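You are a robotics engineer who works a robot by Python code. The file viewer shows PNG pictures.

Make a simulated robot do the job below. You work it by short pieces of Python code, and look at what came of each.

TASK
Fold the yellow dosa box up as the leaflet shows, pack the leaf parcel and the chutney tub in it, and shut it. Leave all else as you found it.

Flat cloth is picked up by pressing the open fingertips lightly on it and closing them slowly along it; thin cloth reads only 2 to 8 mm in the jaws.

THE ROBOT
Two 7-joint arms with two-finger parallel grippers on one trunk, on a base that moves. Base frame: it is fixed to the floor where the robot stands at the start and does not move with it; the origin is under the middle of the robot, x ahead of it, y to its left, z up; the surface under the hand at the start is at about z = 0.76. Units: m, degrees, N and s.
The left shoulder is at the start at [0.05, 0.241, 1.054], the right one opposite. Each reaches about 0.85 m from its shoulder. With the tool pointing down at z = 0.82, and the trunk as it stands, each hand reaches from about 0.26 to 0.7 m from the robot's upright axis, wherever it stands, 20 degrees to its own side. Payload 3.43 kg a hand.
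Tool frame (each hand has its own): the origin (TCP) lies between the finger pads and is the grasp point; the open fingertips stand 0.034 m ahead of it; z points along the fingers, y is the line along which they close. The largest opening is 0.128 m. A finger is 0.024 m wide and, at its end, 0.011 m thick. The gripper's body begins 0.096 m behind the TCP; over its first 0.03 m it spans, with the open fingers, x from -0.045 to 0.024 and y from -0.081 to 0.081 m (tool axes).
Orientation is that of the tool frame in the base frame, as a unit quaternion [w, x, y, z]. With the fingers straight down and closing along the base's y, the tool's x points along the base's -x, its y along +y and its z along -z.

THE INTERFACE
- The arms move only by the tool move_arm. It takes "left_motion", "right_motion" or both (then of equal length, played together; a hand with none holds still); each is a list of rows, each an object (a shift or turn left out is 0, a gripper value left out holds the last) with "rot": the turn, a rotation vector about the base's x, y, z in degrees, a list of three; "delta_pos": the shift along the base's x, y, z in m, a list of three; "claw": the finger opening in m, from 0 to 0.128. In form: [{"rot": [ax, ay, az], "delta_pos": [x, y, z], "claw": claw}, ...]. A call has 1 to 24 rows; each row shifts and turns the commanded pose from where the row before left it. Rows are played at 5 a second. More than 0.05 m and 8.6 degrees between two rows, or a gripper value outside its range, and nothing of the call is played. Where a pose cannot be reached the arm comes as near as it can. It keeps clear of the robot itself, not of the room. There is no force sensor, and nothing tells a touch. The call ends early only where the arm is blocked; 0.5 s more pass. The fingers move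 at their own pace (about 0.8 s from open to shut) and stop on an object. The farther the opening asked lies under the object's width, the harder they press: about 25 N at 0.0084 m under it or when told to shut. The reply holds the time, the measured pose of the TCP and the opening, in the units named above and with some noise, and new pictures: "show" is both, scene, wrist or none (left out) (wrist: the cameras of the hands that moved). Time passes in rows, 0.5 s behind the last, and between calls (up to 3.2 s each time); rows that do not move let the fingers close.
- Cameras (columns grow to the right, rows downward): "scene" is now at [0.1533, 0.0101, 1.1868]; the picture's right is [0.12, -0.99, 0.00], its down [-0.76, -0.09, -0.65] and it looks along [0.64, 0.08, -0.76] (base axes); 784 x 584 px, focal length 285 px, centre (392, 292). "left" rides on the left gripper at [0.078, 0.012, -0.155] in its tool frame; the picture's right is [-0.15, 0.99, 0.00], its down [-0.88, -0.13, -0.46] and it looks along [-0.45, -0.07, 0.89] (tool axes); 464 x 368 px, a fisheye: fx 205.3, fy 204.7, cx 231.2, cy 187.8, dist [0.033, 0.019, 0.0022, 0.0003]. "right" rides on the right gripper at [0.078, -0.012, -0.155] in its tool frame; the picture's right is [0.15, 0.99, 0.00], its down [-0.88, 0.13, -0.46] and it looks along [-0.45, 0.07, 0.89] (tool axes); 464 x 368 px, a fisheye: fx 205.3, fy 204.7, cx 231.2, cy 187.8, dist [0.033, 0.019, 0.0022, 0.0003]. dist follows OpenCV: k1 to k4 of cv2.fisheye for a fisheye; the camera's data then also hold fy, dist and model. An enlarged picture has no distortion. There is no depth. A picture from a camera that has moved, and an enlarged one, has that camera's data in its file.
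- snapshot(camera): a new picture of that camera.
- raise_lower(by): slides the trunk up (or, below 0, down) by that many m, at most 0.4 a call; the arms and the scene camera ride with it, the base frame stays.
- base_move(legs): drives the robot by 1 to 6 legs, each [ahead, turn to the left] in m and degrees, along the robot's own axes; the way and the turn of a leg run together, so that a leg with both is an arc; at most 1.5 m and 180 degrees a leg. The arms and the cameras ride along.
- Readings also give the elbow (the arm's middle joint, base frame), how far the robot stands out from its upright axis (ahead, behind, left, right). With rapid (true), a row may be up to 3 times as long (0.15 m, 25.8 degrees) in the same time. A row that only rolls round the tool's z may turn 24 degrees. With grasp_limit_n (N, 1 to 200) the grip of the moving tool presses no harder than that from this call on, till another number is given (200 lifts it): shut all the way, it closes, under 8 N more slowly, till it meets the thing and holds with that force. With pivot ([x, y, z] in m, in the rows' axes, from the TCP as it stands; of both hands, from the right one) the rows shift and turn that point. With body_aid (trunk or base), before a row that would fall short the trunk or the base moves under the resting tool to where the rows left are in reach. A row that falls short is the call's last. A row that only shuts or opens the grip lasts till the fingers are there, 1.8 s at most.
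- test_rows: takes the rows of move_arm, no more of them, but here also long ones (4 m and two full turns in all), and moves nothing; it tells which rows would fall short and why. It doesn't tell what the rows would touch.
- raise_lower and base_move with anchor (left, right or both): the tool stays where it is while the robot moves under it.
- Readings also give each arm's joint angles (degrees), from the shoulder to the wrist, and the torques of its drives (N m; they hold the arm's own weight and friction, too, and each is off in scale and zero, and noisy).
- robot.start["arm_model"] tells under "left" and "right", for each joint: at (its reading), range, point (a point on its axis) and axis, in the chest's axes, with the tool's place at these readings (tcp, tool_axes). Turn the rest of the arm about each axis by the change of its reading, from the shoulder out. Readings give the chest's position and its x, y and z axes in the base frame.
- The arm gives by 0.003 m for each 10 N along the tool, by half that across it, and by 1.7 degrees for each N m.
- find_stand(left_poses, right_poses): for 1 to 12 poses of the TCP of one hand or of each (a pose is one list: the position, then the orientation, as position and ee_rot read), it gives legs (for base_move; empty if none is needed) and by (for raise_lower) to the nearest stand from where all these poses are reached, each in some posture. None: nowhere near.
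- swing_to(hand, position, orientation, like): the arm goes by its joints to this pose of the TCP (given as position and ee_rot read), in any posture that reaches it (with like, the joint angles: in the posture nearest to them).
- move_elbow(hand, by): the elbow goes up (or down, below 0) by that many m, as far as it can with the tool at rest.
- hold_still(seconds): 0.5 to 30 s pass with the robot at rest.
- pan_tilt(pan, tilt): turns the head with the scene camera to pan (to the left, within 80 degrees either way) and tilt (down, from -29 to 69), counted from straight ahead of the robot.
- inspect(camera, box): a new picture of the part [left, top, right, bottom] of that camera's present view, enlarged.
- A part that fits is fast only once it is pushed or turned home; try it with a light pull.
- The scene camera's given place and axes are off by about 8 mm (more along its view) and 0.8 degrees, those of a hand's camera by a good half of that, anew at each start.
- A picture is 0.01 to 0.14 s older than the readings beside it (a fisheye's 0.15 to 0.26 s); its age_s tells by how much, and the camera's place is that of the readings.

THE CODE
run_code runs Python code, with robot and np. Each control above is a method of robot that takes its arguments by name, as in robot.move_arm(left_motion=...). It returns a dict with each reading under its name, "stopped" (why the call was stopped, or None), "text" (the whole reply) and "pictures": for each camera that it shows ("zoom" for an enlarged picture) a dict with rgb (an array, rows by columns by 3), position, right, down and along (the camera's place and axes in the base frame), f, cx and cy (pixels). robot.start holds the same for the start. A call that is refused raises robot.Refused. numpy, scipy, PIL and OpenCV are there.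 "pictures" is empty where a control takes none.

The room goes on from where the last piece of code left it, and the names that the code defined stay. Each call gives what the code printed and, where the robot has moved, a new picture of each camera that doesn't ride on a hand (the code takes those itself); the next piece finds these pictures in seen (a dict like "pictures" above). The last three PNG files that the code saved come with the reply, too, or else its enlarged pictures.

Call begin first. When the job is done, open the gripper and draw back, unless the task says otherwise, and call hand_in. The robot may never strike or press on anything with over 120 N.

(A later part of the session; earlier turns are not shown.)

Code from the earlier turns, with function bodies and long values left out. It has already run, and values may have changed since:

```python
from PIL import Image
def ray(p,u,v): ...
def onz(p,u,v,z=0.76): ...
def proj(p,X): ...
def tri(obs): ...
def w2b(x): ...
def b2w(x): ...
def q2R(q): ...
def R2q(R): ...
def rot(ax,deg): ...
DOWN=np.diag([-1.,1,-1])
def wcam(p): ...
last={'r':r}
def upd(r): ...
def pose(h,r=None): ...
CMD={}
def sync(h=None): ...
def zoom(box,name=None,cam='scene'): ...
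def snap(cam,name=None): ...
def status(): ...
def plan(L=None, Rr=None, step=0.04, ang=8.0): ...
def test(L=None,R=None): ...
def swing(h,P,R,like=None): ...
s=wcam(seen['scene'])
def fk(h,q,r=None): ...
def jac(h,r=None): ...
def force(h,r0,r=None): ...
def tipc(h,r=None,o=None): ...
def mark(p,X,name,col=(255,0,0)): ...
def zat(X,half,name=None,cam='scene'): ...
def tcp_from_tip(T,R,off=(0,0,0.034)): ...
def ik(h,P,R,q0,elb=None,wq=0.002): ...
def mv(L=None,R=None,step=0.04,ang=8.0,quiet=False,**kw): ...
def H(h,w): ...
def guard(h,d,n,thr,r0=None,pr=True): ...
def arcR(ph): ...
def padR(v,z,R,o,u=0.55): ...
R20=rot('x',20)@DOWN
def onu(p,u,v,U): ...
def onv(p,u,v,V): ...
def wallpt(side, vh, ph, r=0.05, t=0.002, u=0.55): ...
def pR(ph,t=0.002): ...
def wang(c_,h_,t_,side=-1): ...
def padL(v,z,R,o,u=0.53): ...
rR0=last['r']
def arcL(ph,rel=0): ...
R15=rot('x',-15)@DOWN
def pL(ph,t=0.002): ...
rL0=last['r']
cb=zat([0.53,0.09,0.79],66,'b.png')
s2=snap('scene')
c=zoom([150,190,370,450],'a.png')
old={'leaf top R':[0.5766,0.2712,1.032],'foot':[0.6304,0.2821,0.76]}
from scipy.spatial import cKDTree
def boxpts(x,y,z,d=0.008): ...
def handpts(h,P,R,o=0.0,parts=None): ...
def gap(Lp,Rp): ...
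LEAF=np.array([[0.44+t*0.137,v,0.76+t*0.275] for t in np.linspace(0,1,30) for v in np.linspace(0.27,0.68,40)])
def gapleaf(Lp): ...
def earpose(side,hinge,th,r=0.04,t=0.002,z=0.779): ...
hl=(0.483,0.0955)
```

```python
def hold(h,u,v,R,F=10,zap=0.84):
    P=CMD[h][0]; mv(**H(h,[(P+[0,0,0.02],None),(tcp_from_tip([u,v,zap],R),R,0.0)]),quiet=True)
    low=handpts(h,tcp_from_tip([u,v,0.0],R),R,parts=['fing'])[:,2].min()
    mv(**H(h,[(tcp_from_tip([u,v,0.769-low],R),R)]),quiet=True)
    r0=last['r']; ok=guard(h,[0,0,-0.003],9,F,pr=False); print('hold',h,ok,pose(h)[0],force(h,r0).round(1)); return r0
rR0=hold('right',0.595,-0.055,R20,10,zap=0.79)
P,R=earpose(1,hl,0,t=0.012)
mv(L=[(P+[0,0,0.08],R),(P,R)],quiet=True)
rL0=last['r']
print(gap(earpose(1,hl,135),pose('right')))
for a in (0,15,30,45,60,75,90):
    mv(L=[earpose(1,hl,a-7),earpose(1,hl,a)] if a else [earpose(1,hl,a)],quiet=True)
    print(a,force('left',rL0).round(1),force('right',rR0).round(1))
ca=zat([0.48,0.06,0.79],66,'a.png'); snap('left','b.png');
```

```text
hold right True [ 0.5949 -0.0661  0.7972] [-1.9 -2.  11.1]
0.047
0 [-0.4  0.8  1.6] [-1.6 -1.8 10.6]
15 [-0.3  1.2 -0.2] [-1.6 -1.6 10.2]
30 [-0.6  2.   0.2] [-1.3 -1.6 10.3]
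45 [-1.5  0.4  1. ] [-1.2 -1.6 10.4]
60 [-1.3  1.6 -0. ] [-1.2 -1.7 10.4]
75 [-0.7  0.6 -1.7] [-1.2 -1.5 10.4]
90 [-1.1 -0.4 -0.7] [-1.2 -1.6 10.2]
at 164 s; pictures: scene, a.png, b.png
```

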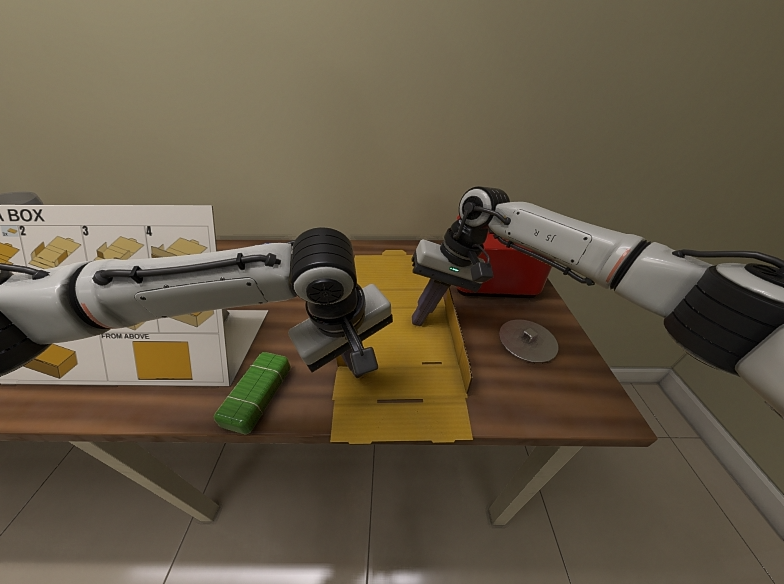

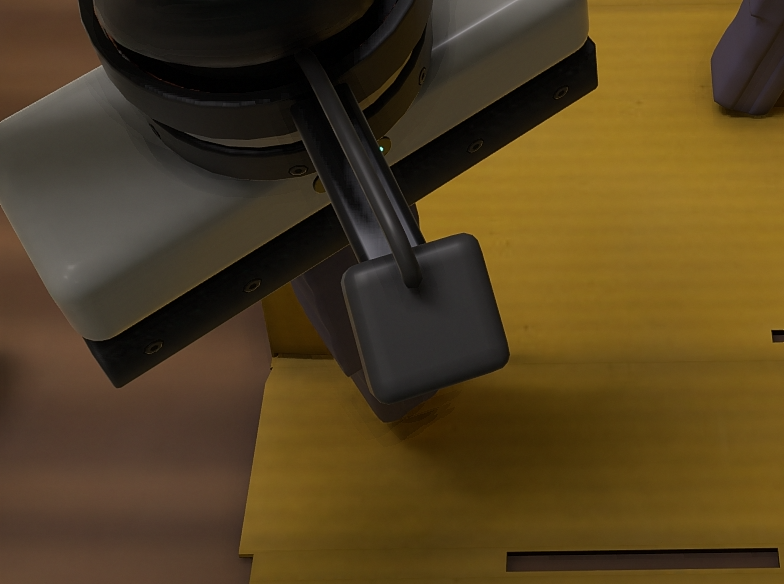

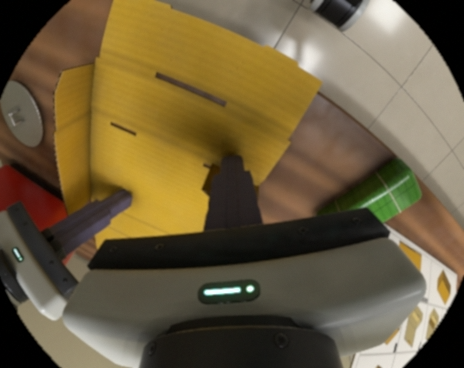

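```python
for a in (100,110,120,130,138):
    mv(L=[earpose(1,hl,a-4),earpose(1,hl,a)],quiet=True)
    print(a,force('left',rL0).round(1),force('right',rR0).round(1))
zoom([140,100,320,280],'b.png','left'); 
mv(L=[earpose(1,hl,a) for a in (125,110,95,80,65,50)],quiet=True)
mv(L=[(CMD['left'][0]+[0,0,0.07],None),([0.45,0.16,0.90],DOWN)])
ca=zat([0.50,0.0,0.79],100,'a.png')
```

```text
100 [-1.2 -0.  -1.4] [-1.1 -1.4 10.1]
110 [-1.1 -0.7 -0.9] [-1.1 -1.5 10.2]
120 [-1.2 -1.3 -0.6] [-1.1 -1.3 10.3]
130 [-0.8 -1.3 -0.8] [-1.1 -1.5 10.4]
138 [-0.5 -1.4 -1.6] [-1.1 -1.5 10.5]
left P [0.4494 0.1595 0.8983] err [-0.5624 -0.4901 -1.7   ] z [ 0.  0. -1.] y [-0.  1.  0.] open 0.0001 J [91.8, 38.0, -79.0, 102.1, 94.0, -101.6, 64.8] elb [0.31 0.42 1.07]
right P [ 0.5951 -0.0659  0.7972] err [0.1283 0.7233 7.1462] z [ 0.01  0.35 -0.94] y [0.   0.94 0.35] open 0.0 J [81.7, 18.2, -81.9, 57.3, -83.6, 77.7, -143.1] elb [ 0.35 -0.32  1.02]
stopped None t 171.1 chest [-0.0018  0.0005  1.0612]
at 171 s; pictures: scene, b.png, a.png
```

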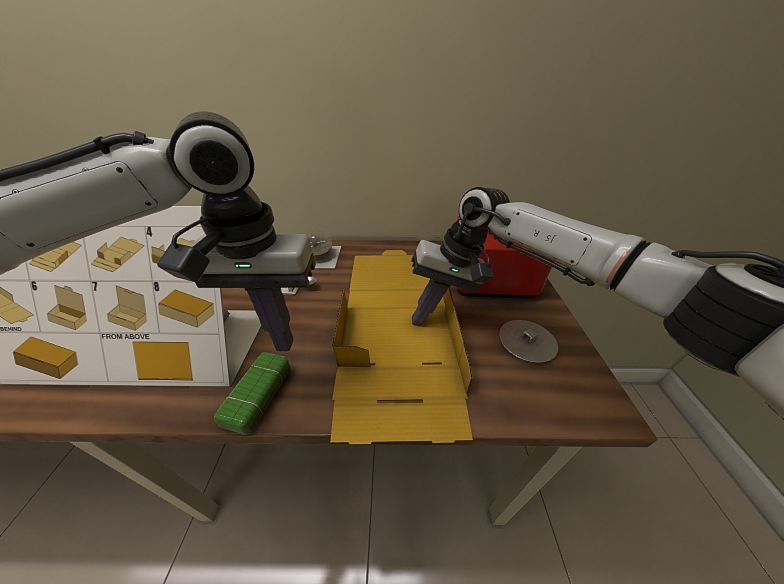

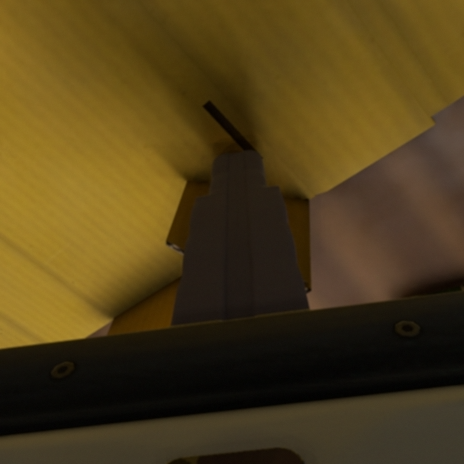

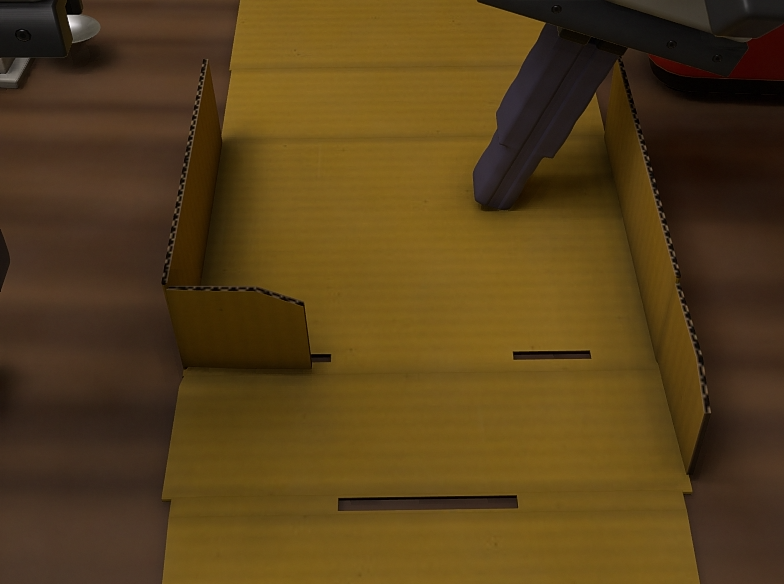

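```python
print(onz(ca,655,362,0.763),onz(ca,606,134,0.763),onz(ca,184,368,0.763),onz(ca,678,283,0.825),onz(ca,164,286,0.825))
mv(R=[(CMD['right'][0]+[0,0,0.02],None),(CMD['right'][0]+[-0.02,-0.01,0.10],None),([0.45,-0.17,0.90],DOWN)],quiet=True)
mv(L=[([0.5,0.06,0.90],None)],quiet=True)
rL0=hold('left',0.59,0.03,R15,10,zap=0.84)
hr=(0.485,-0.1265)
print(gap(pose('left'),earpose(-1,hr,138)))
test(R=[earpose(-1,hr,th) for th in (0,45,90,138)])
P,R=earpose(-1,hr,0,t=0.012)
mv(R=[(P+[0,0,0.08],R),(P,R)])
rR0=last['r']
```

```text
[ 0.4804 -0.1237  0.763 ] [ 0.6389 -0.1236  0.763 ] [0.4776 0.0997 0.763 ] [ 0.4772 -0.1239  0.825 ] [0.4761 0.1006 0.825 ]
hold left True [0.5893 0.0393 0.7969] [-2.4  2.6 12. ]
0.035
every row is in reach
left P [0.5894 0.0392 0.7969] err [-0.6333  0.3972  6.9527] z [ 0.01 -0.25 -0.97] y [ 0.    0.97 -0.25] open 0.0001 J [79.6, 11.6, -76.1, 55.5, 85.5, -83.7, 42.1] elb [0.35 0.28 1.01]
right P [ 0.4325 -0.1549  0.8098] err [0.7537 1.3524 1.0118] z [ 0.13  0.19 -0.97] y [-0.18  0.97  0.16] open 0.0 J [81.7, 50.1, -84.5, 116.6, -97.9, 78.4, -123.4] elb [ 0.26 -0.46  1.03]
stopped None t 181.6 chest [-0.0008  0.0016  1.0618]
at 182 s; pictures: scene
```

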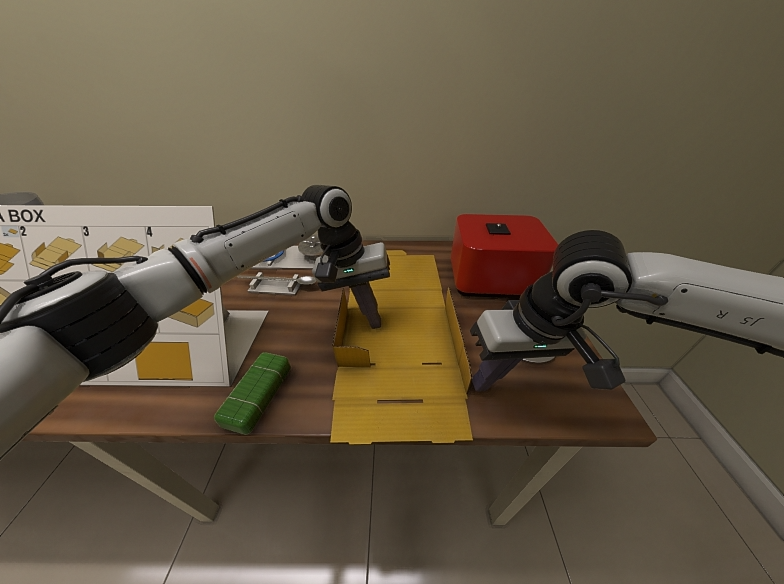

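```python
hr=(0.485,-0.1245)
for a in (0,15,30,45,60,75,90,105,120,130,138):
    mv(R=[earpose(-1,hr,a-6),earpose(-1,hr,a)] if a else [earpose(-1,hr,a)],quiet=True)
    print(a,force('right',rR0).round(1),force('left',rL0).round(1))
mv(R=[earpose(-1,hr,a) for a in (125,110,95,80,65,50)],quiet=True)
mv(R=[(CMD['right'][0]+[0,0,0.07],None),([0.43,-0.20,0.90],DOWN)])
ca=zat([0.48,-0.01,0.79],100,'a.png')
```

```text
0 [ 0.6  0.4 -2.4] [-1.6  2.8 11.1]
15 [ 0.6 -0.9 -0.1] [-1.7  2.3 11.5]
30 [-1.2  0.1 -2.2] [-1.1  2.3 11.5]
45 [-0.2 -0.4 -2.7] [-1.3  2.2 11.2]
60 [-1.2  0.1 -1.4] [-1.3  2.  11.1]
75 [-0.7  0.6 -2.5] [-1.3  2.  11.8]
90 [-1.   0.5 -1.9] [-1.2  2.3 11.8]
105 [-1.1  0.3 -2.8] [-1.   2.2 11.4]
120 [-0.6  1.3 -2. ] [-1.1  2.1 11.4]
130 [-0.5  1.4 -2.8] [-1.3  2.1 10.6]
138 [-0.2  2.1 -3.2] [-1.4  1.9 10.5]
left P [0.5903 0.0377 0.7982] err [ 0.3061 -1.0751  8.2527] z [ 0.01 -0.25 -0.97] y [-0.    0.97 -0.25] open 0.0001 J [79.3, 11.5, -76.2, 55.3, 85.4, -83.4, 41.9] elb [0.35 0.28 1.01]
right P [ 0.4291 -0.2002  0.9018] err [-0.9061 -0.2311  1.8   ] z [ 0.    0.01 -1.  ] y [0.   1.   0.01] open 0.0 J [92.3, 46.7, -79.3, 108.3, -84.4, 100.8, -117.6] elb [ 0.28 -0.45  1.08]
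stopped None t 195.1 chest [-0.0018  0.0007  1.0644]
at 195 s; pictures: scene, a.png
```

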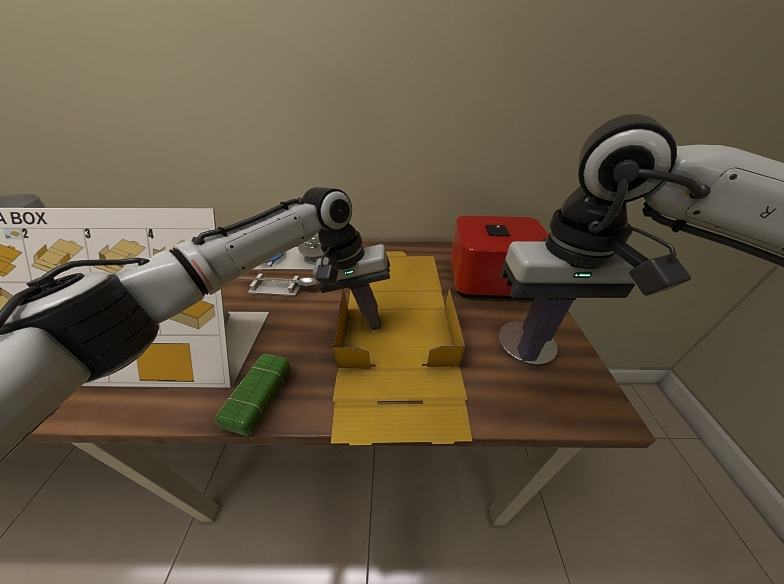

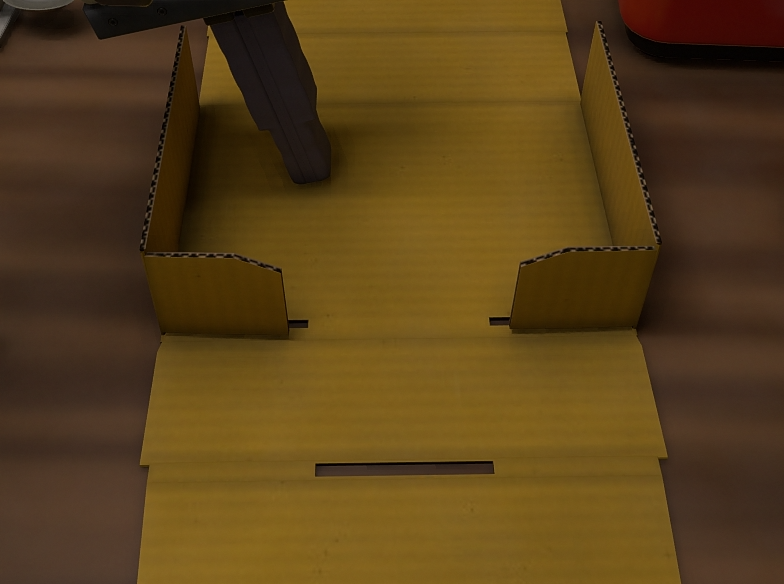

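```python
print(onz(ca,162,336,0.763),onz(ca,637,329,0.763),onz(ca,315,463,0.763),onz(ca,494,461,0.763))
uA=0.482; zA=0.7615; vC=-0.008
def dvec(th): a=np.radians(th); return np.array([-np.cos(a),0,np.sin(a)])
def nvec(th): a=np.radians(th); return np.array([-np.sin(a),0,-np.cos(a)])
def chain(al,psi):
    A=np.array([uA,vC,zA]); B=A+0.064*dvec(al); C=B+0.007*dvec(al+psi/2); return A,B,C,C+0.060*dvec(al+psi)
def RF(lam): return rot('y',-lam)@rot('z',-90)@DOWN
def edgepose(al,psi,o=0.05,lam=20,up=0.012,t=0.0):
    E=chain(al,psi)[3]+0.0015*nvec(al+psi)-np.array([t,0,0]); R=RF(lam)
    return tcp_from_tip(E,R,(0,o/2+0.0115,0.034-up)),R,o
def facepose(al,psi,r,o,lam,back=False,t=0.0015):
    X=chain(al,psi)[2]+r*dvec(al+psi)+t*nvec(al+psi); R=RF(lam)
    return tcp_from_tip(X,R,(0,o/2+(0.010 if back else 0),0.0335 if back else 0.034)),R,o
R38=rot('x',38)@DOWN
Hp=(tcp_from_tip([0.585,-0.045,0.77],R38),R38)
cand=[edgepose(0,0),edgepose(30,20),facepose(60,28,0.049,0.05,20,True),facepose(90,30,0.049,0.05,20,True),facepose(90,65,0.049,0.05,20,True),facepose(90,100,0.039,0.05,20),facepose(90,140,0.039,0.035,12),facepose(90,180,0.039,0.01,0)]
for p_ in cand: print(p_[0],gap(p_,Hp),gapleaf(p_),ik('left',p_[0],p_[1],np.array([96,30,-83,100,96,-98,-20.]))[0])
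print(ik('right',*Hp,np.array(last['r']['right_joint angles'])))
X=handpts('right',*Hp); print('clear of right wall', X[(X[:,2]<0.828),1].min())
```

```text
[0.4762 0.0993 0.763 ] [ 0.4796 -0.1267  0.763 ] [0.4117 0.0244 0.763 ] [ 0.4124 -0.0527  0.763 ]
[ 0.3092 -0.008   0.7682] 0.159 0.265 [ 78.7   8.2 -97.9 125.   57.7 -98.   26.8]
[ 0.3397 -0.008   0.8512] 0.142 0.272 [ 91.4  10.1 -89.4 122.8  73.2 -97.6  21.6]
[ 0.4005 -0.008   0.8921] 0.13 0.245 [ 96.6  12.7 -86.7 112.5  78.1 -95.2   8.9]
[ 0.4627 -0.008   0.895 ] 0.073 0.21 [ 96.7  12.8 -87.8 100.7  77.2 -91.7  -2.5]
[ 0.4852 -0.008   0.873 ] 0.056 0.195 [ 94.4  12.4 -89.6  96.5  74.6 -88.8  -5.7]
[ 0.4909 -0.008   0.8481] 0.04 0.188 [ 91.9  12.2 -91.3  95.5  72.  -86.7  -6. ]
[ 0.4906 -0.008   0.8286] 0.018 0.179 [ 90.1  10.8 -91.1  88.2  78.5 -86.4 -12.1]
[ 0.4855 -0.008   0.8205] 0.007 0.174 [ 88.5   7.9 -89.4  76.6  88.5 -90.  -21.3]
(array([  71.3,   25.6,  -69.9,   61.8,  -77.4,   72.2, -151.9]), np.float64(0.0), np.float64(0.0), array([ 0.32, -0.36,  0.98]))
clear of right wall -0.19516095565252356
at 195 s; pictures: none, as the robot has not moved
```

```python
vC=0.008
mv(L=[(CMD['left'][0]+[0,0,0.02],None),(CMD['left'][0]+[-0.02,0.0,0.11],None),([0.42,0.08,0.91],DOWN)],quiet=True)
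P,R,o=edgepose(0,0,t=0.015)
mv(L=[([0.36,0.03,0.90],RF(20),0.05)])
mv(R=[([0.55,-0.10,0.90],R38)],quiet=True)
rR0=hold('right',0.595,-0.046,R38,16,zap=0.85)
mv(L=[(P+[0,0,0.05],R,o),(P,R,o)])
rL0=last['r']
ca=zat([0.36,0.0,0.77],80); mark(ca,tipc('left'),'a.png'); snap('left','b.png');
```

```text
left P [0.3599 0.0294 0.9007] err [-0.093  -0.5929  0.7   ] z [ 0.35 -0.   -0.94] y [ 0.94 -0.01  0.35] open 0.0502 J [99.0, 18.8, -85.0, 125.0, 82.0, -97.1, 14.9] elb [0.35 0.32 1.11]
right P [ 0.4305 -0.2007  0.9015] err [ 0.5239 -0.6839  1.5   ] z [-0.    0.01 -1.  ] y [0.   1.   0.01] open 0.0 J [92.5, 46.5, -79.2, 108.2, -84.3, 101.1, -117.4] elb [ 0.28 -0.45  1.08]
stopped None t 200.1 chest [-0.0004  0.0004  1.0616]
hold right True [ 0.5948 -0.0659  0.7939] [-2.5 -3.4 16.3]
left P [0.2941 0.0052 0.7672] err [-0.0667 -2.8002 -0.9895] z [ 0.35 -0.01 -0.94] y [ 0.94 -0.    0.35] open 0.0502 J [86.4, 8.3, -103.1, 130.1, 61.2, -93.0, 33.8] elb [0.36 0.27 1.03]
right P [ 0.5934 -0.0661  0.7931] err [-1.6084  0.8428 10.9197] z [ 0.01  0.63 -0.78] y [-0.    0.78  0.63] open 0.0 J [71.6, 24.5, -69.2, 58.8, -76.7, 72.6, -154.0] elb [ 0.33 -0.35  0.97]
stopped None t 209.2 chest [-0.0024  0.0007  1.0596]
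at 209 s; pictures: scene, a.png, b.png
```

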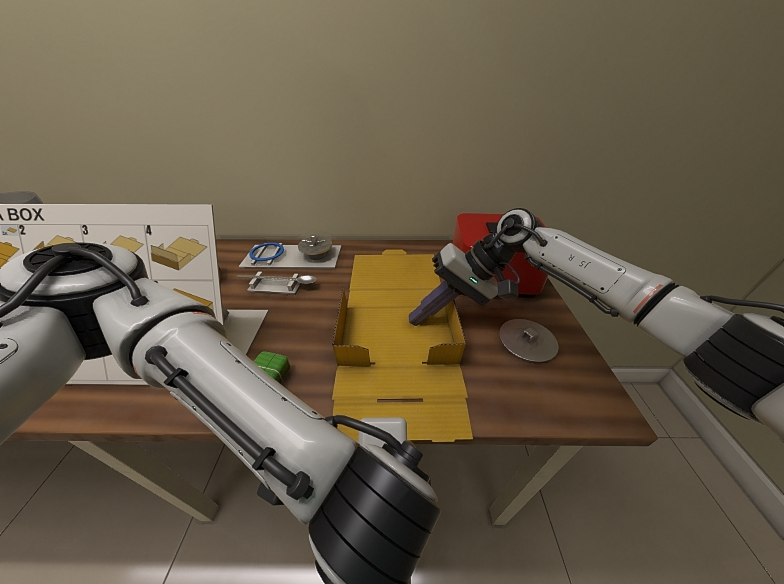

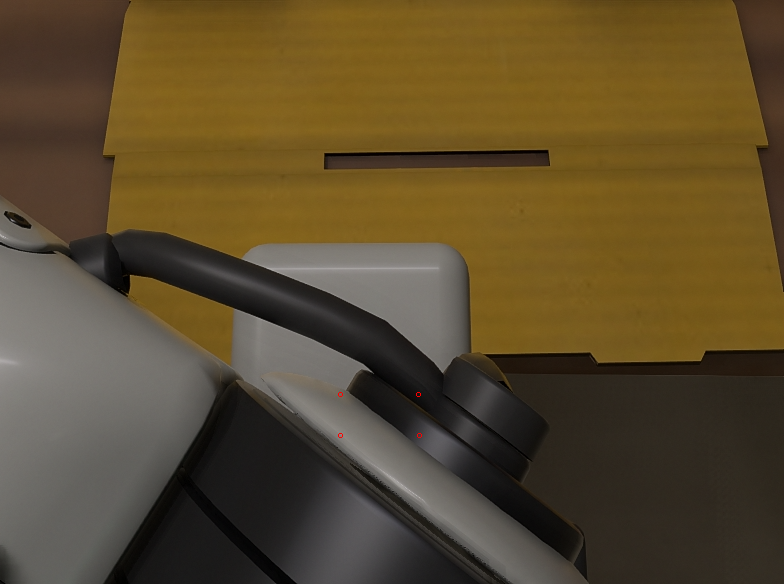

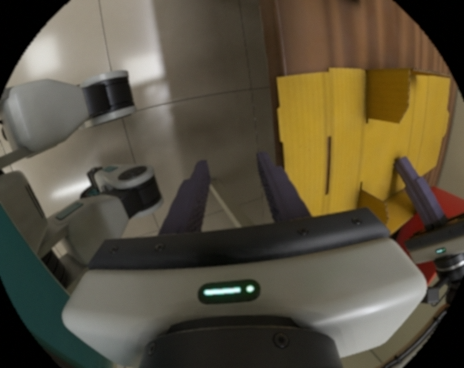

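```python
mv(L=[(CMD['left'][0]+[0.008,0.002,0],None)],quiet=True)
rL0=last['r']
guard('left',[0.002,0,0],8,3,r0=rL0)
print(pose('left')[0],CMD['left'][0],edgepose(0,0)[0])
zoom([200,60,400,260],'a.png','left');
```

```text
left [0.3036 0.0081 0.769 ] [-0.6 -1.9  0.8] [ 0.9 -0.5 -2.2]
left [0.3049 0.0081 0.7685] [-1.3 -1.9  0.3] [ 0.9 -0.3 -2.1]
left [0.307  0.0083 0.7677] [-1.2 -1.7 -0.5] [ 1.5 -0.9 -3.9]
left [0.3083 0.0073 0.769 ] [-1.9 -2.7  0.8] [-0.4 -0.4 -1.3]
left [0.311  0.0083 0.7681] [-1.1 -1.7 -0.1] [-1.8 -0.8 -2.4]
left [0.3112 0.0082 0.769 ] [-3.  -1.8  0.8] [-4.7  0.4 -0.1]
[0.3112 0.0082 0.769 ] [0.3142 0.01   0.7682] [0.3092 0.008  0.7682]
at 213 s; pictures: scene, a.png
```

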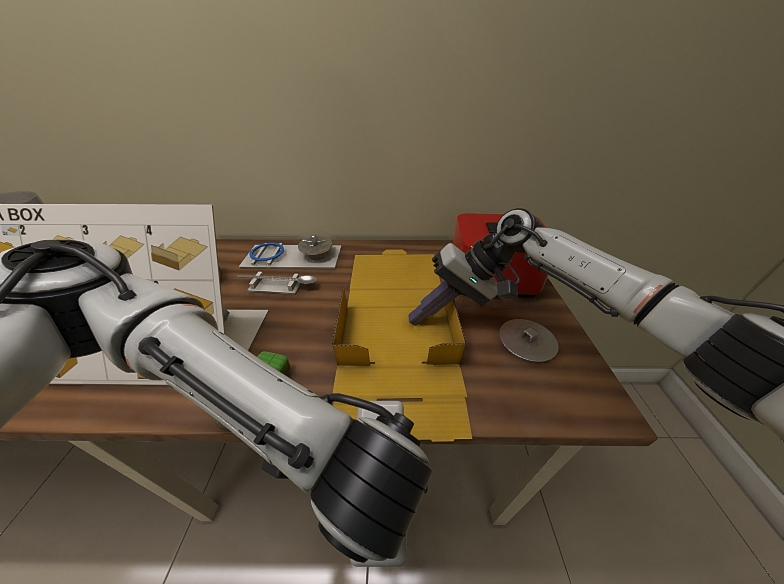

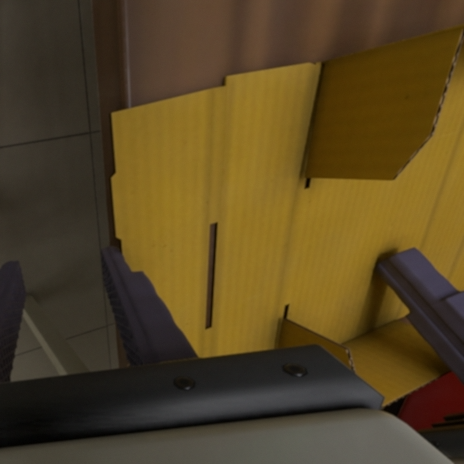

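```python
for al,ps in [(1,2),(3,6),(6,10),(10,15),(15,20),(22,24),(30,26),(38,28),(46,28)]:
    mv(L=[edgepose(al,ps,t=-0.004)],quiet=True)
    print(al,ps,force('left',rL0).round(1),force('right',rR0).round(1))
zoom([170,60,400,260],'a.png','left'); zoom([130,100,330,270],'b.png','right');
```

```text
1 2 [-3.8  1.7 -2.2] [-0.8 -2.9 16.1]
3 6 [-2.8  2.6 -3. ] [-0.4 -2.8 15.9]
6 10 [-3.1  1.5 -1.9] [-0.2 -3.2 16.2]
10 15 [-3.8  2.1 -2.1] [-0.  -3.2 15.9]
15 20 [-3.5  1.9 -0.3] [-0.2 -3.5 16.3]
22 24 [-2.7  1.5 -1.1] [-0.3 -3.3 16.2]
30 26 [-2.   1.8 -1.6] [-0.3 -3.5 16.5]
38 28 [-1.3  0.9 -2.8] [-0.3 -3.2 16.3]
46 28 [-1.9  1.5 -1.6] [-0.4 -3.5 16.4]
at 219 s; pictures: scene, a.png, b.png
```

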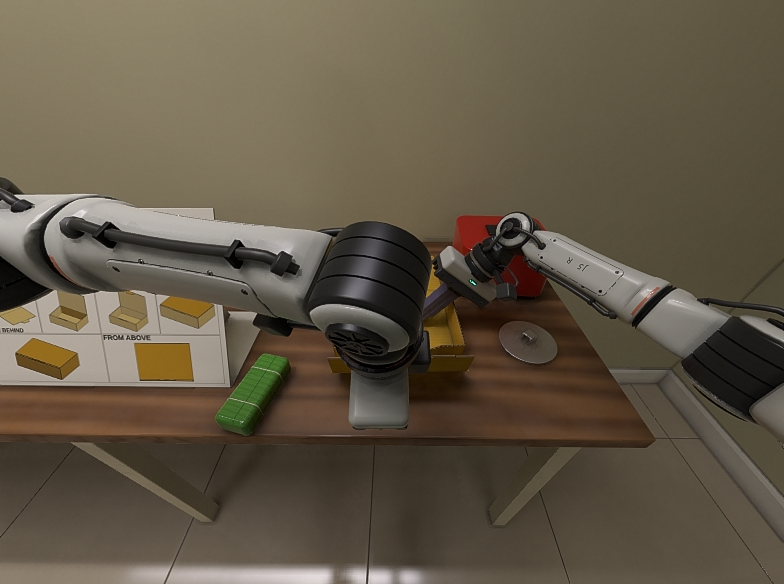

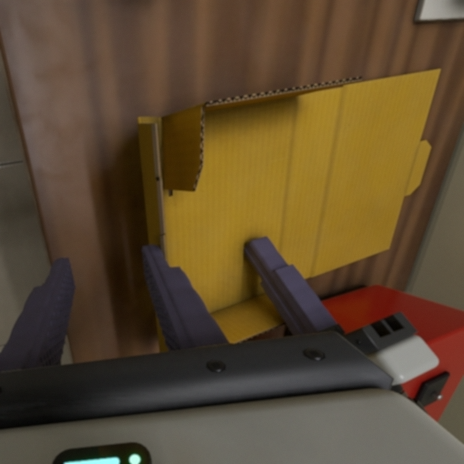

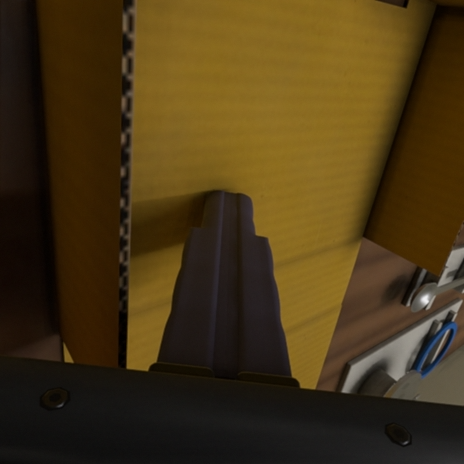

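```python
print(edgepose(46,28,t=-0.004)[0],facepose(46,28,0.048,0.05,20,True)[0])
for al,ps in [(54,28),(62,28),(70,28),(78,28),(85,28),(90,30),(90,38)]:
    P,R,o=facepose(al,ps,0.048,0.05,20,True)
    mv(L=[(P+[0.002,0,0],R,o)],quiet=True)
    print(al,ps,force('left',rL0).round(1),force('right',rR0).round(1))
def views():
    a=zoom([140,30,380,270],None,'left'); b=zoom([150,0,400,200],None,'right')
    h=min(a['rgb'].shape[0],b['rgb'].shape[0])
    Image.fromarray(a['rgb']).save('a.png');Image.fromarray(b['rgb']).save('b.png'); return a,b
va,vb=views(); cs=zat([0.5,-0.01,0.8],100,'c.png')
```

```text
[0.3782 0.008  0.8791] [0.375  0.008  0.8788]
54 28 [-1.2  0.7 -3.4] [-0.5 -3.4 16.7]
62 28 [-0.4  0.3 -5.3] [-0.3 -3.2 16.5]
70 28 [-0.8  1.  -4.5] [-0.5 -3.4 16.6]
78 28 [-1.   1.2 -3.8] [-0.4 -3.2 16.5]
85 28 [-1.2  0.9 -3.8] [-0.4 -3.3 16.7]
90 30 [-2.   0.7 -3.9] [-0.3 -3.1 16.1]
90 38 [-2.9  1.6 -2.9] [ 0.2 -2.6 16.1]
at 223 s; pictures: scene, a.png, b.png, c.png
```

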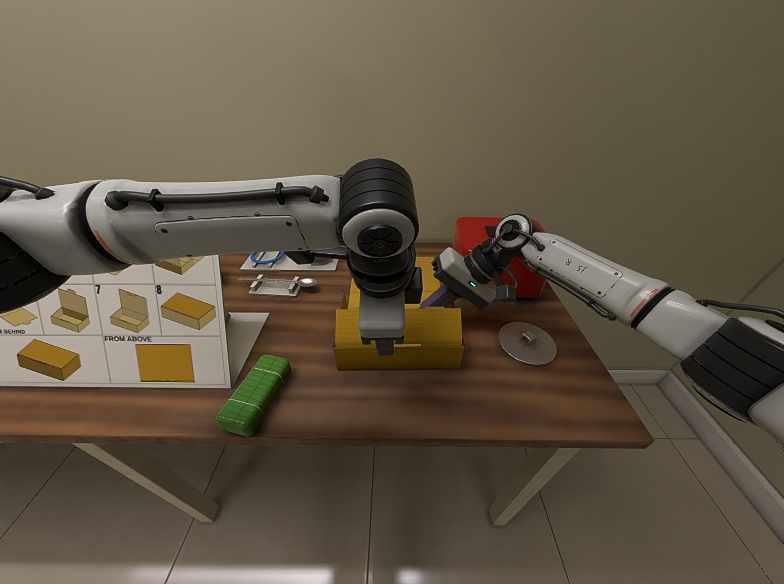

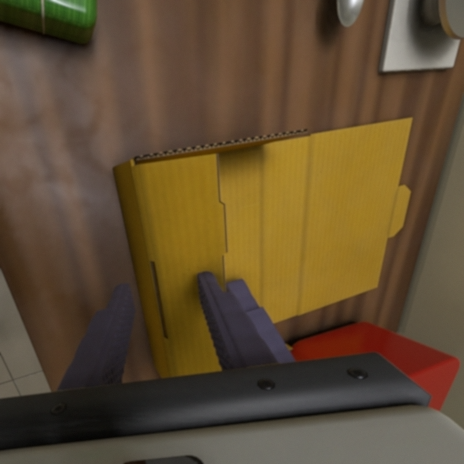

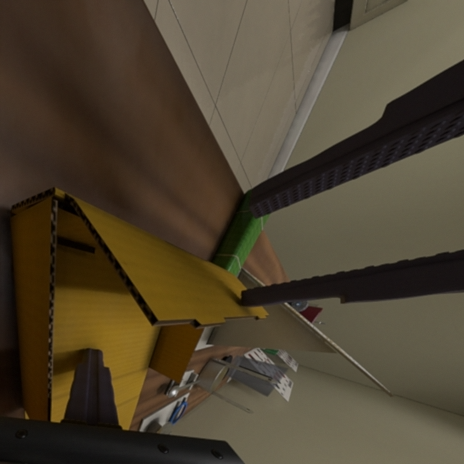

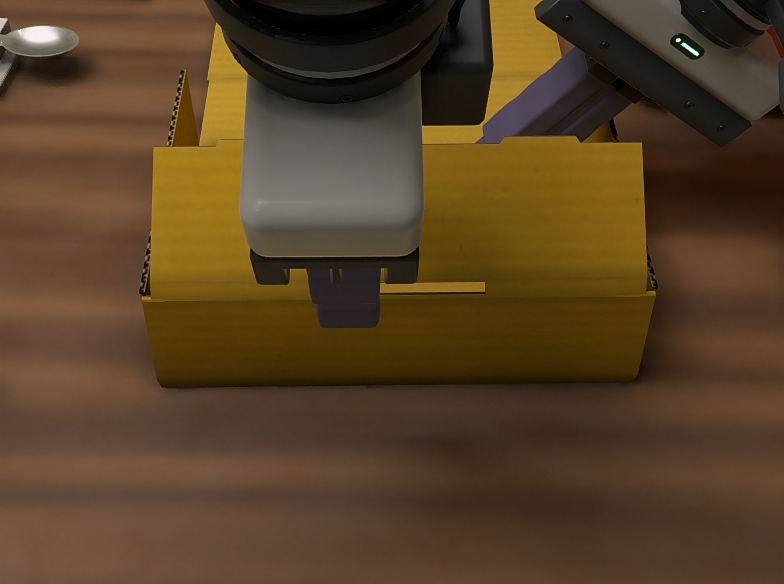

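```python
print(onz(cs,400,385,0.7615),onz(cs,142,297,0.8255),onz(cs,657,292,0.8255))
def handpts(h,P,R,o=0.0,parts=None):
    s=0.012 if h=='left' else -0.012
    D={'body':boxpts((-0.045,0.024),(-0.083,0.083),(-0.165,-0.096)),'wrist':boxpts((-0.045,0.045),(-0.045,0.045),(-0.29,-0.165),0.012),'cam':boxpts((0.06,0.105),(s-0.025,s+0.025),(-0.2,-0.145)),'ext':boxpts((-0.075,-0.045),(-0.03,0.03),(-0.2,-0.125))}
    D['fing']=np.vstack([boxpts((-0.012,0.012),sorted((sg*o/2,sg*(o/2+t))),zz_,0.004) for sg in(-1,1) for t,zz_ in((0.012,(-0.01,0.034)),(0.018,(-0.096,-0.01)))])
    X=np.vstack([D[k] for k in (parts or D)])
    return X@R.T+P
off=np.array([0.002,0,0])
def fp(*a):
    P,R,o=facepose(*a); return P+off,R,o
print([gap(fp(90,ps,0.038,o,lam),pose('right')) for ps,o,lam in [(90,.055,20),(120,.046,20),(150,.031,10),(180,.01,0)]])
seq=[fp(90,48,0.048,0.055,20,True),fp(90,58,0.048,0.055,20,True),fp(90,70,0.048,0.055,20,True),fp(90,80,0.038,0.055,20),fp(90,90,0.038,0.055,20),fp(90,100,0.038,0.055,20),fp(90,110,0.038,0.051,20)]
for p_ in seq:
    mv(L=[p_],quiet=True); print(pose('left')[0],force('left',rL0).round(1),force('right',rR0).round(1))
va,vb=views(); cs=zat([0.5,-0.01,0.8],100,'c.png')
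```

```text
[ 0.4753 -0.0137  0.7615] [0.4767 0.101  0.8255] [ 0.479  -0.1265  0.8255]
[np.float64(0.062), np.float64(0.052), np.float64(0.032), np.float64(0.026)]
[0.4734 0.0075 0.8854] [-2.2  1.9 -2.6] [ 0.3 -2.6 16.2]
[0.4803 0.0072 0.8792] [-1.6  1.5 -0.8] [ 0.4 -2.4 16. ]
[0.4877 0.0075 0.8698] [-0.8  1.4 -1.2] [ 0.2 -2.7 16.1]
[0.4895 0.0078 0.8629] [ 0.7  2.6 -0.5] [ 0.3 -2.6 15.7]
[0.4911 0.0071 0.8567] [ 2.   2.5 -0.6] [ 0.2 -2.6 16.1]
[0.4917 0.0061 0.85  ] [ 3.2  1.4 -0.3] [ 0.  -2.5 16.2]
[0.4915 0.0073 0.8443] [ 2.7  1.1 -1.2] [ 0.2 -2.5 16. ]
at 227 s; pictures: scene, a.png, b.png, c.png
```

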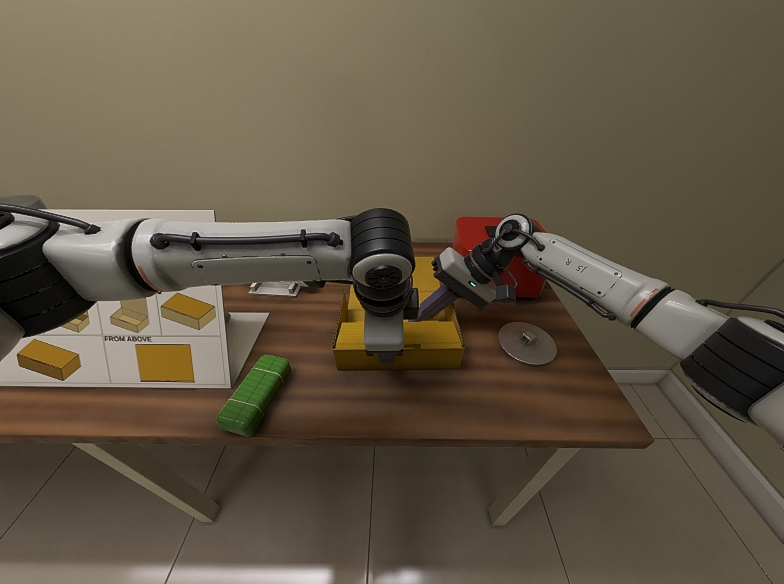

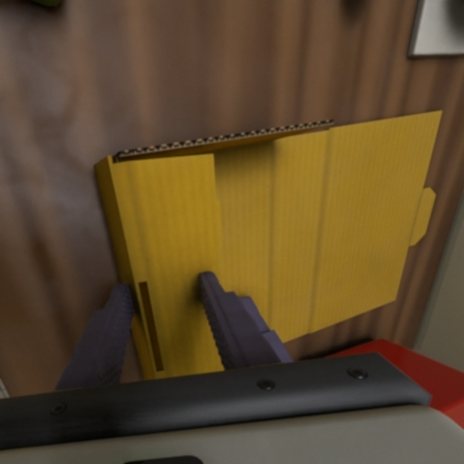

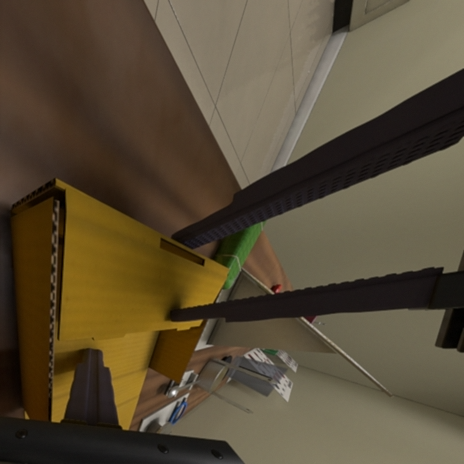

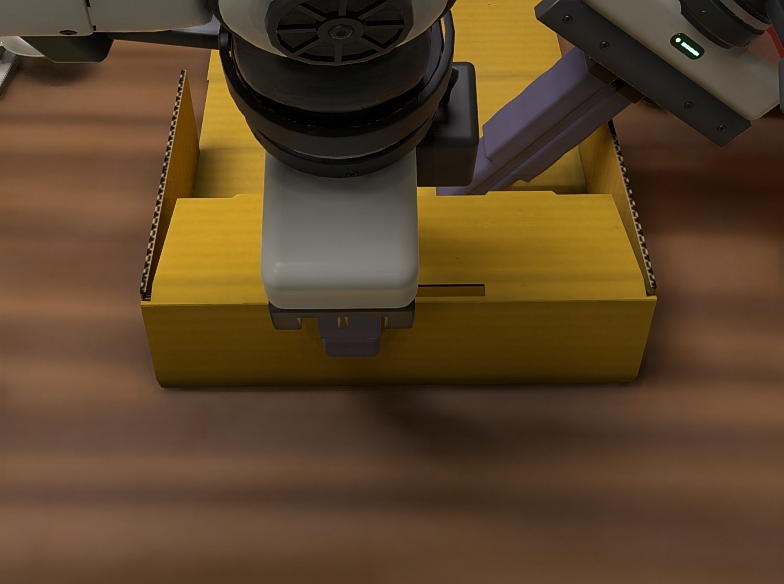

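```python
seq=[fp(90,118,0.038,0.0465,20),fp(90,127,0.038,0.043,18),fp(90,136,0.038,0.039,15),fp(90,145,0.038,0.034,12),fp(90,153,0.038,0.029,9)]
for p_ in seq:
    mv(L=[p_],quiet=True); print(pose('left')[0],last['r']['left_opening'],force('left',rL0).round(1),force('right',rR0).round(1))
va,vb=views(); cs=zat([0.5,-0.01,0.8],100,'c.png')
```

```text
[0.4911 0.0075 0.8382] 0.0483 [ 0.6  0.6 -1.6] [ 0.3 -2.3 16. ]
[0.4904 0.0071 0.8366] 0.0444 [-0.3  1.3  1.2] [ 0.5 -2.4 15.9]
[0.4907 0.0066 0.8327] 0.0397 [ 1.2  1.  -0.1] [ 0.3 -2.3 15.9]
[0.4907 0.0073 0.8316] 0.0347 [1.6 1.  0.4] [ 0.7 -2.3 15.8]
[0.4909 0.0073 0.8288] 0.0312 [1.9 1.  0.5] [ 0.4 -2.4 15.9]
at 231 s; pictures: scene, a.png, b.png, c.png
```

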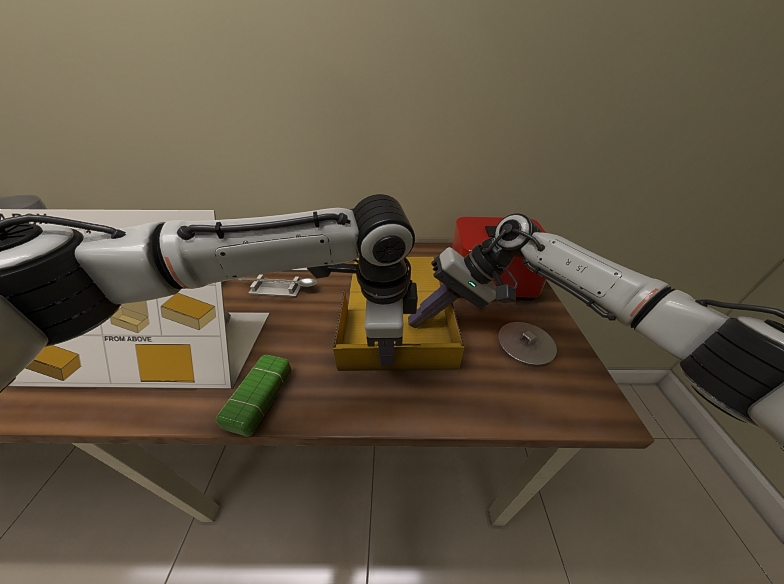

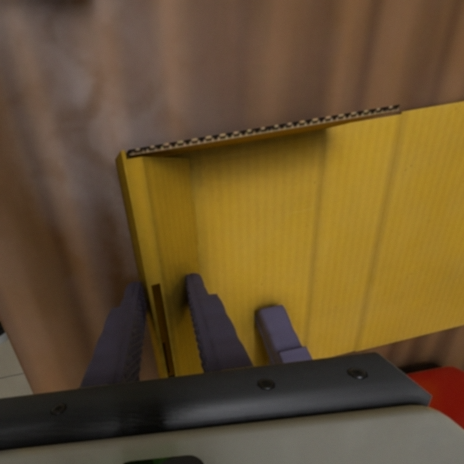

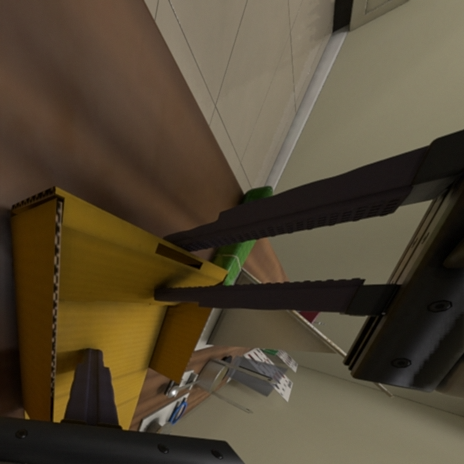

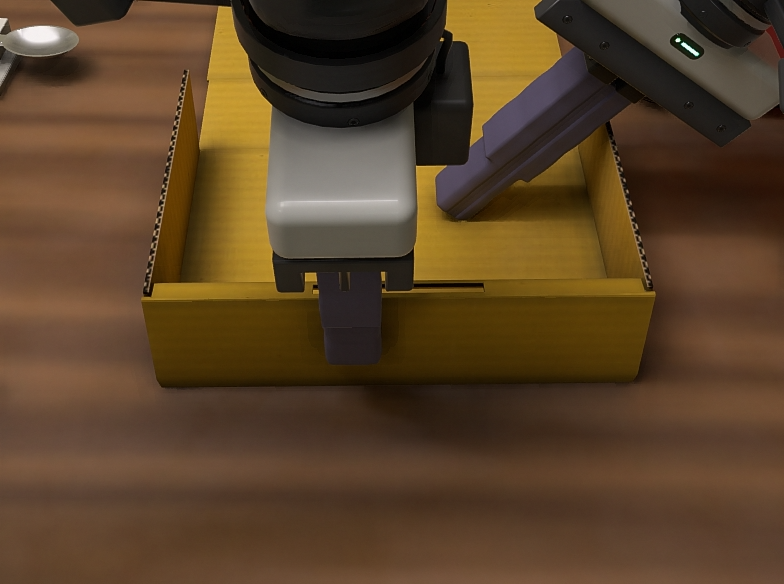

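```python
seq=[fp(90,160,0.038,0.0245,6),fp(90,166,0.038,0.0205,4),fp(90,172,0.038,0.016,2)]
for p_ in seq:
    mv(L=[p_,p_],quiet=True); print(pose('left')[0],last['r']['left_opening'],force('left',rL0).round(1),force('right',rR0).round(1))
va=zoom([170,80,310,220],'a.png','left'); vb=zoom([170,40,330,180],'b.png','right'); cs=zat([0.5,-0.01,0.8],100,'c.png')
```

```text
[0.4902 0.0072 0.8277] 0.0248 [ 0.7 -0.9 -0.2] [ 0.6 -2.1 15.8]
[0.4894 0.0072 0.8263] 0.0223 [1.4 2.1 0.8] [ 0.7 -2.2 15.5]
[0.4904 0.006  0.8272] 0.0219 [2.3 1.6 2.7] [ 0.6 -2.3 15.6]
at 232 s; pictures: scene, a.png, b.png, c.png
```

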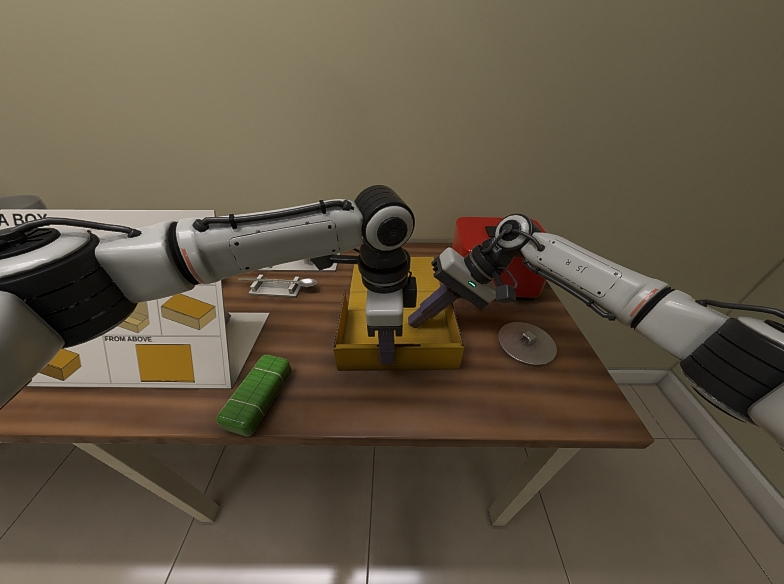

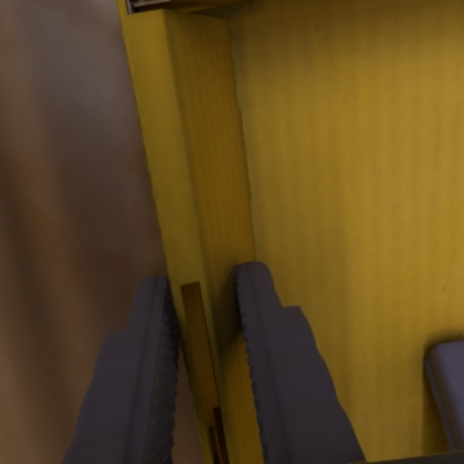

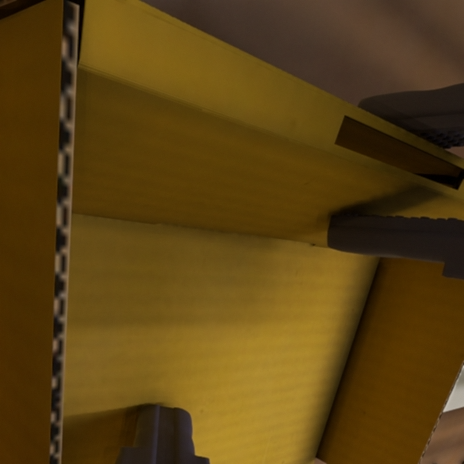

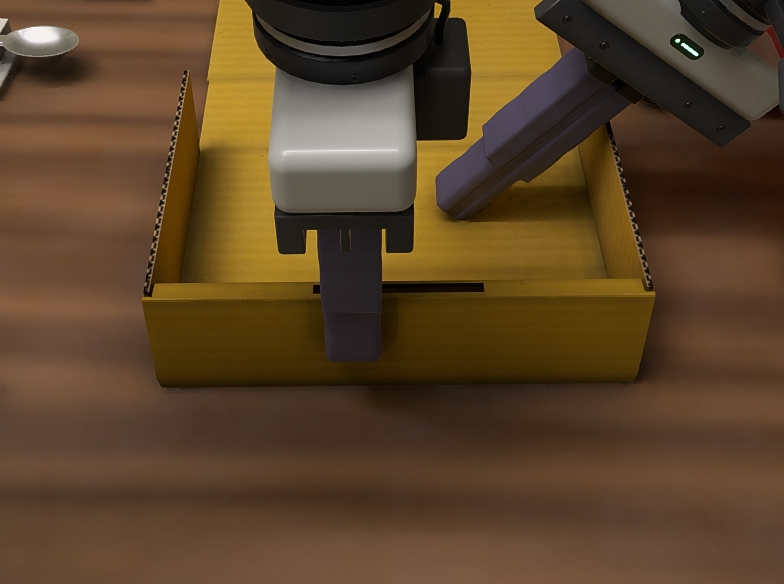

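```python
def pinch(z,o,lam=0,uo=0.4805,v=vC):
    R=RF(lam); return tcp_from_tip([uo,v,z],R,(0,-o/2,0.034)),R,o
for z,o in [(0.793,0.026),(0.788,0.029),(0.783,0.029),(0.778,0.032),(0.773,0.032),(0.769,0.032)]:
    p_=pinch(z,o,0); mv(L=[p_],quiet=True); print(pose('left')[0],last['r']['left_opening'],force('left',rL0).round(1),force('right',rR0).round(1))
va=zoom([170,80,310,220],'a.png','left'); vb=zoom([170,40,330,180],'b.png','right')
```

```text
[0.4937 0.006  0.828 ] 0.0275 [ 1.7  1.1 -5.8] [ 0.2 -2.3 16. ]
[0.4935 0.0056 0.8241] 0.0325 [-0.   1.5 -0.7] [ 0.6 -2.2 15.8]
[0.494  0.0054 0.8203] 0.0299 [-1.7  0.5  0.8] [ 0.9 -2.  15.5]
[0.4954 0.0065 0.815 ] 0.033 [ 0.2  1.4 -4.4] [ 0.8 -2.1 15.6]
[0.4964 0.0065 0.8091] 0.0328 [ 0.4  0.  -1.7] [ 0.7 -2.1 15.9]
[0.4964 0.0065 0.8051] 0.0324 [ 0.3  0.6 -2. ] [ 0.7 -2.2 15.7]
at 237 s; pictures: scene, a.png, b.png
```

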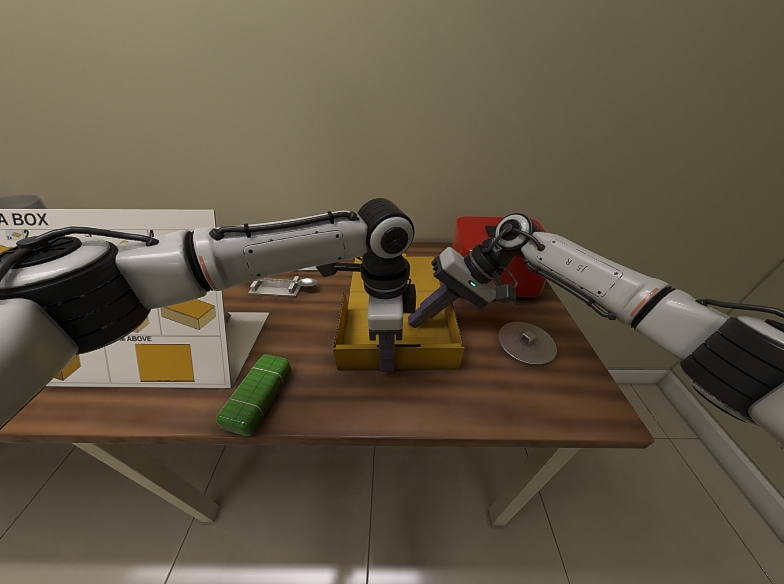

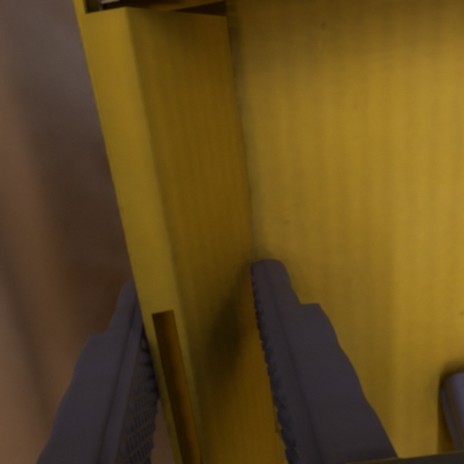

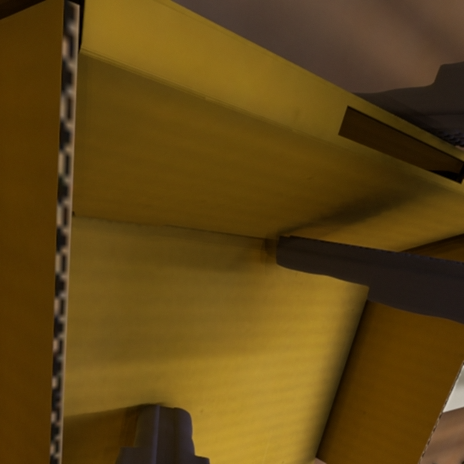

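```python
for o in (0.028,0.024,0.020,0.016,0.012,0.008,0.004):
    om=max(o,last['r']['left_opening']-0.005)
    P,R,_=pinch(0.769,om); mv(L=[(P,R,o),(P,R,o)],quiet=True); print(o,pose('left')[0],last['r']['left_opening'],force('left',rL0).round(1),force('right',rR0).round(1))
va=zoom([170,80,310,220],'a.png','left'); vb=zoom([170,40,330,180],'b.png','right'); cs=zat([0.5,-0.01,0.8],100,'c.png')
```

```text
0.028 [0.495  0.0062 0.8047] 0.0295 [ 0.8  1.  -2.5] [ 0.6 -2.3 15.8]
0.024 [0.4933 0.0062 0.8048] 0.0276 [ 2.8 -0.5 -3.6] [ 0.4 -2.2 16.1]
0.02 [0.4928 0.0062 0.805 ] 0.0258 [ 2.5 -0.9 -2. ] [ 0.8 -2.1 15.8]
0.016 [0.4918 0.006  0.8051] 0.0242 [ 2.2 -0.8 -2.1] [ 0.8 -2.2 15.9]
0.012 [0.4917 0.0059 0.8051] 0.0241 [ 3.8 -1.1 -2.3] [ 0.6 -2.  15.9]
0.008 [0.4917 0.0059 0.8051] 0.024 [ 3.8 -1.  -2.1] [ 0.6 -2.  16. ]
0.004 [0.4913 0.006  0.8052] 0.0235 [ 3.5  0.  -2.4] [ 0.6 -2.3 16. ]
at 242 s; pictures: scene, a.png, b.png, c.png
```

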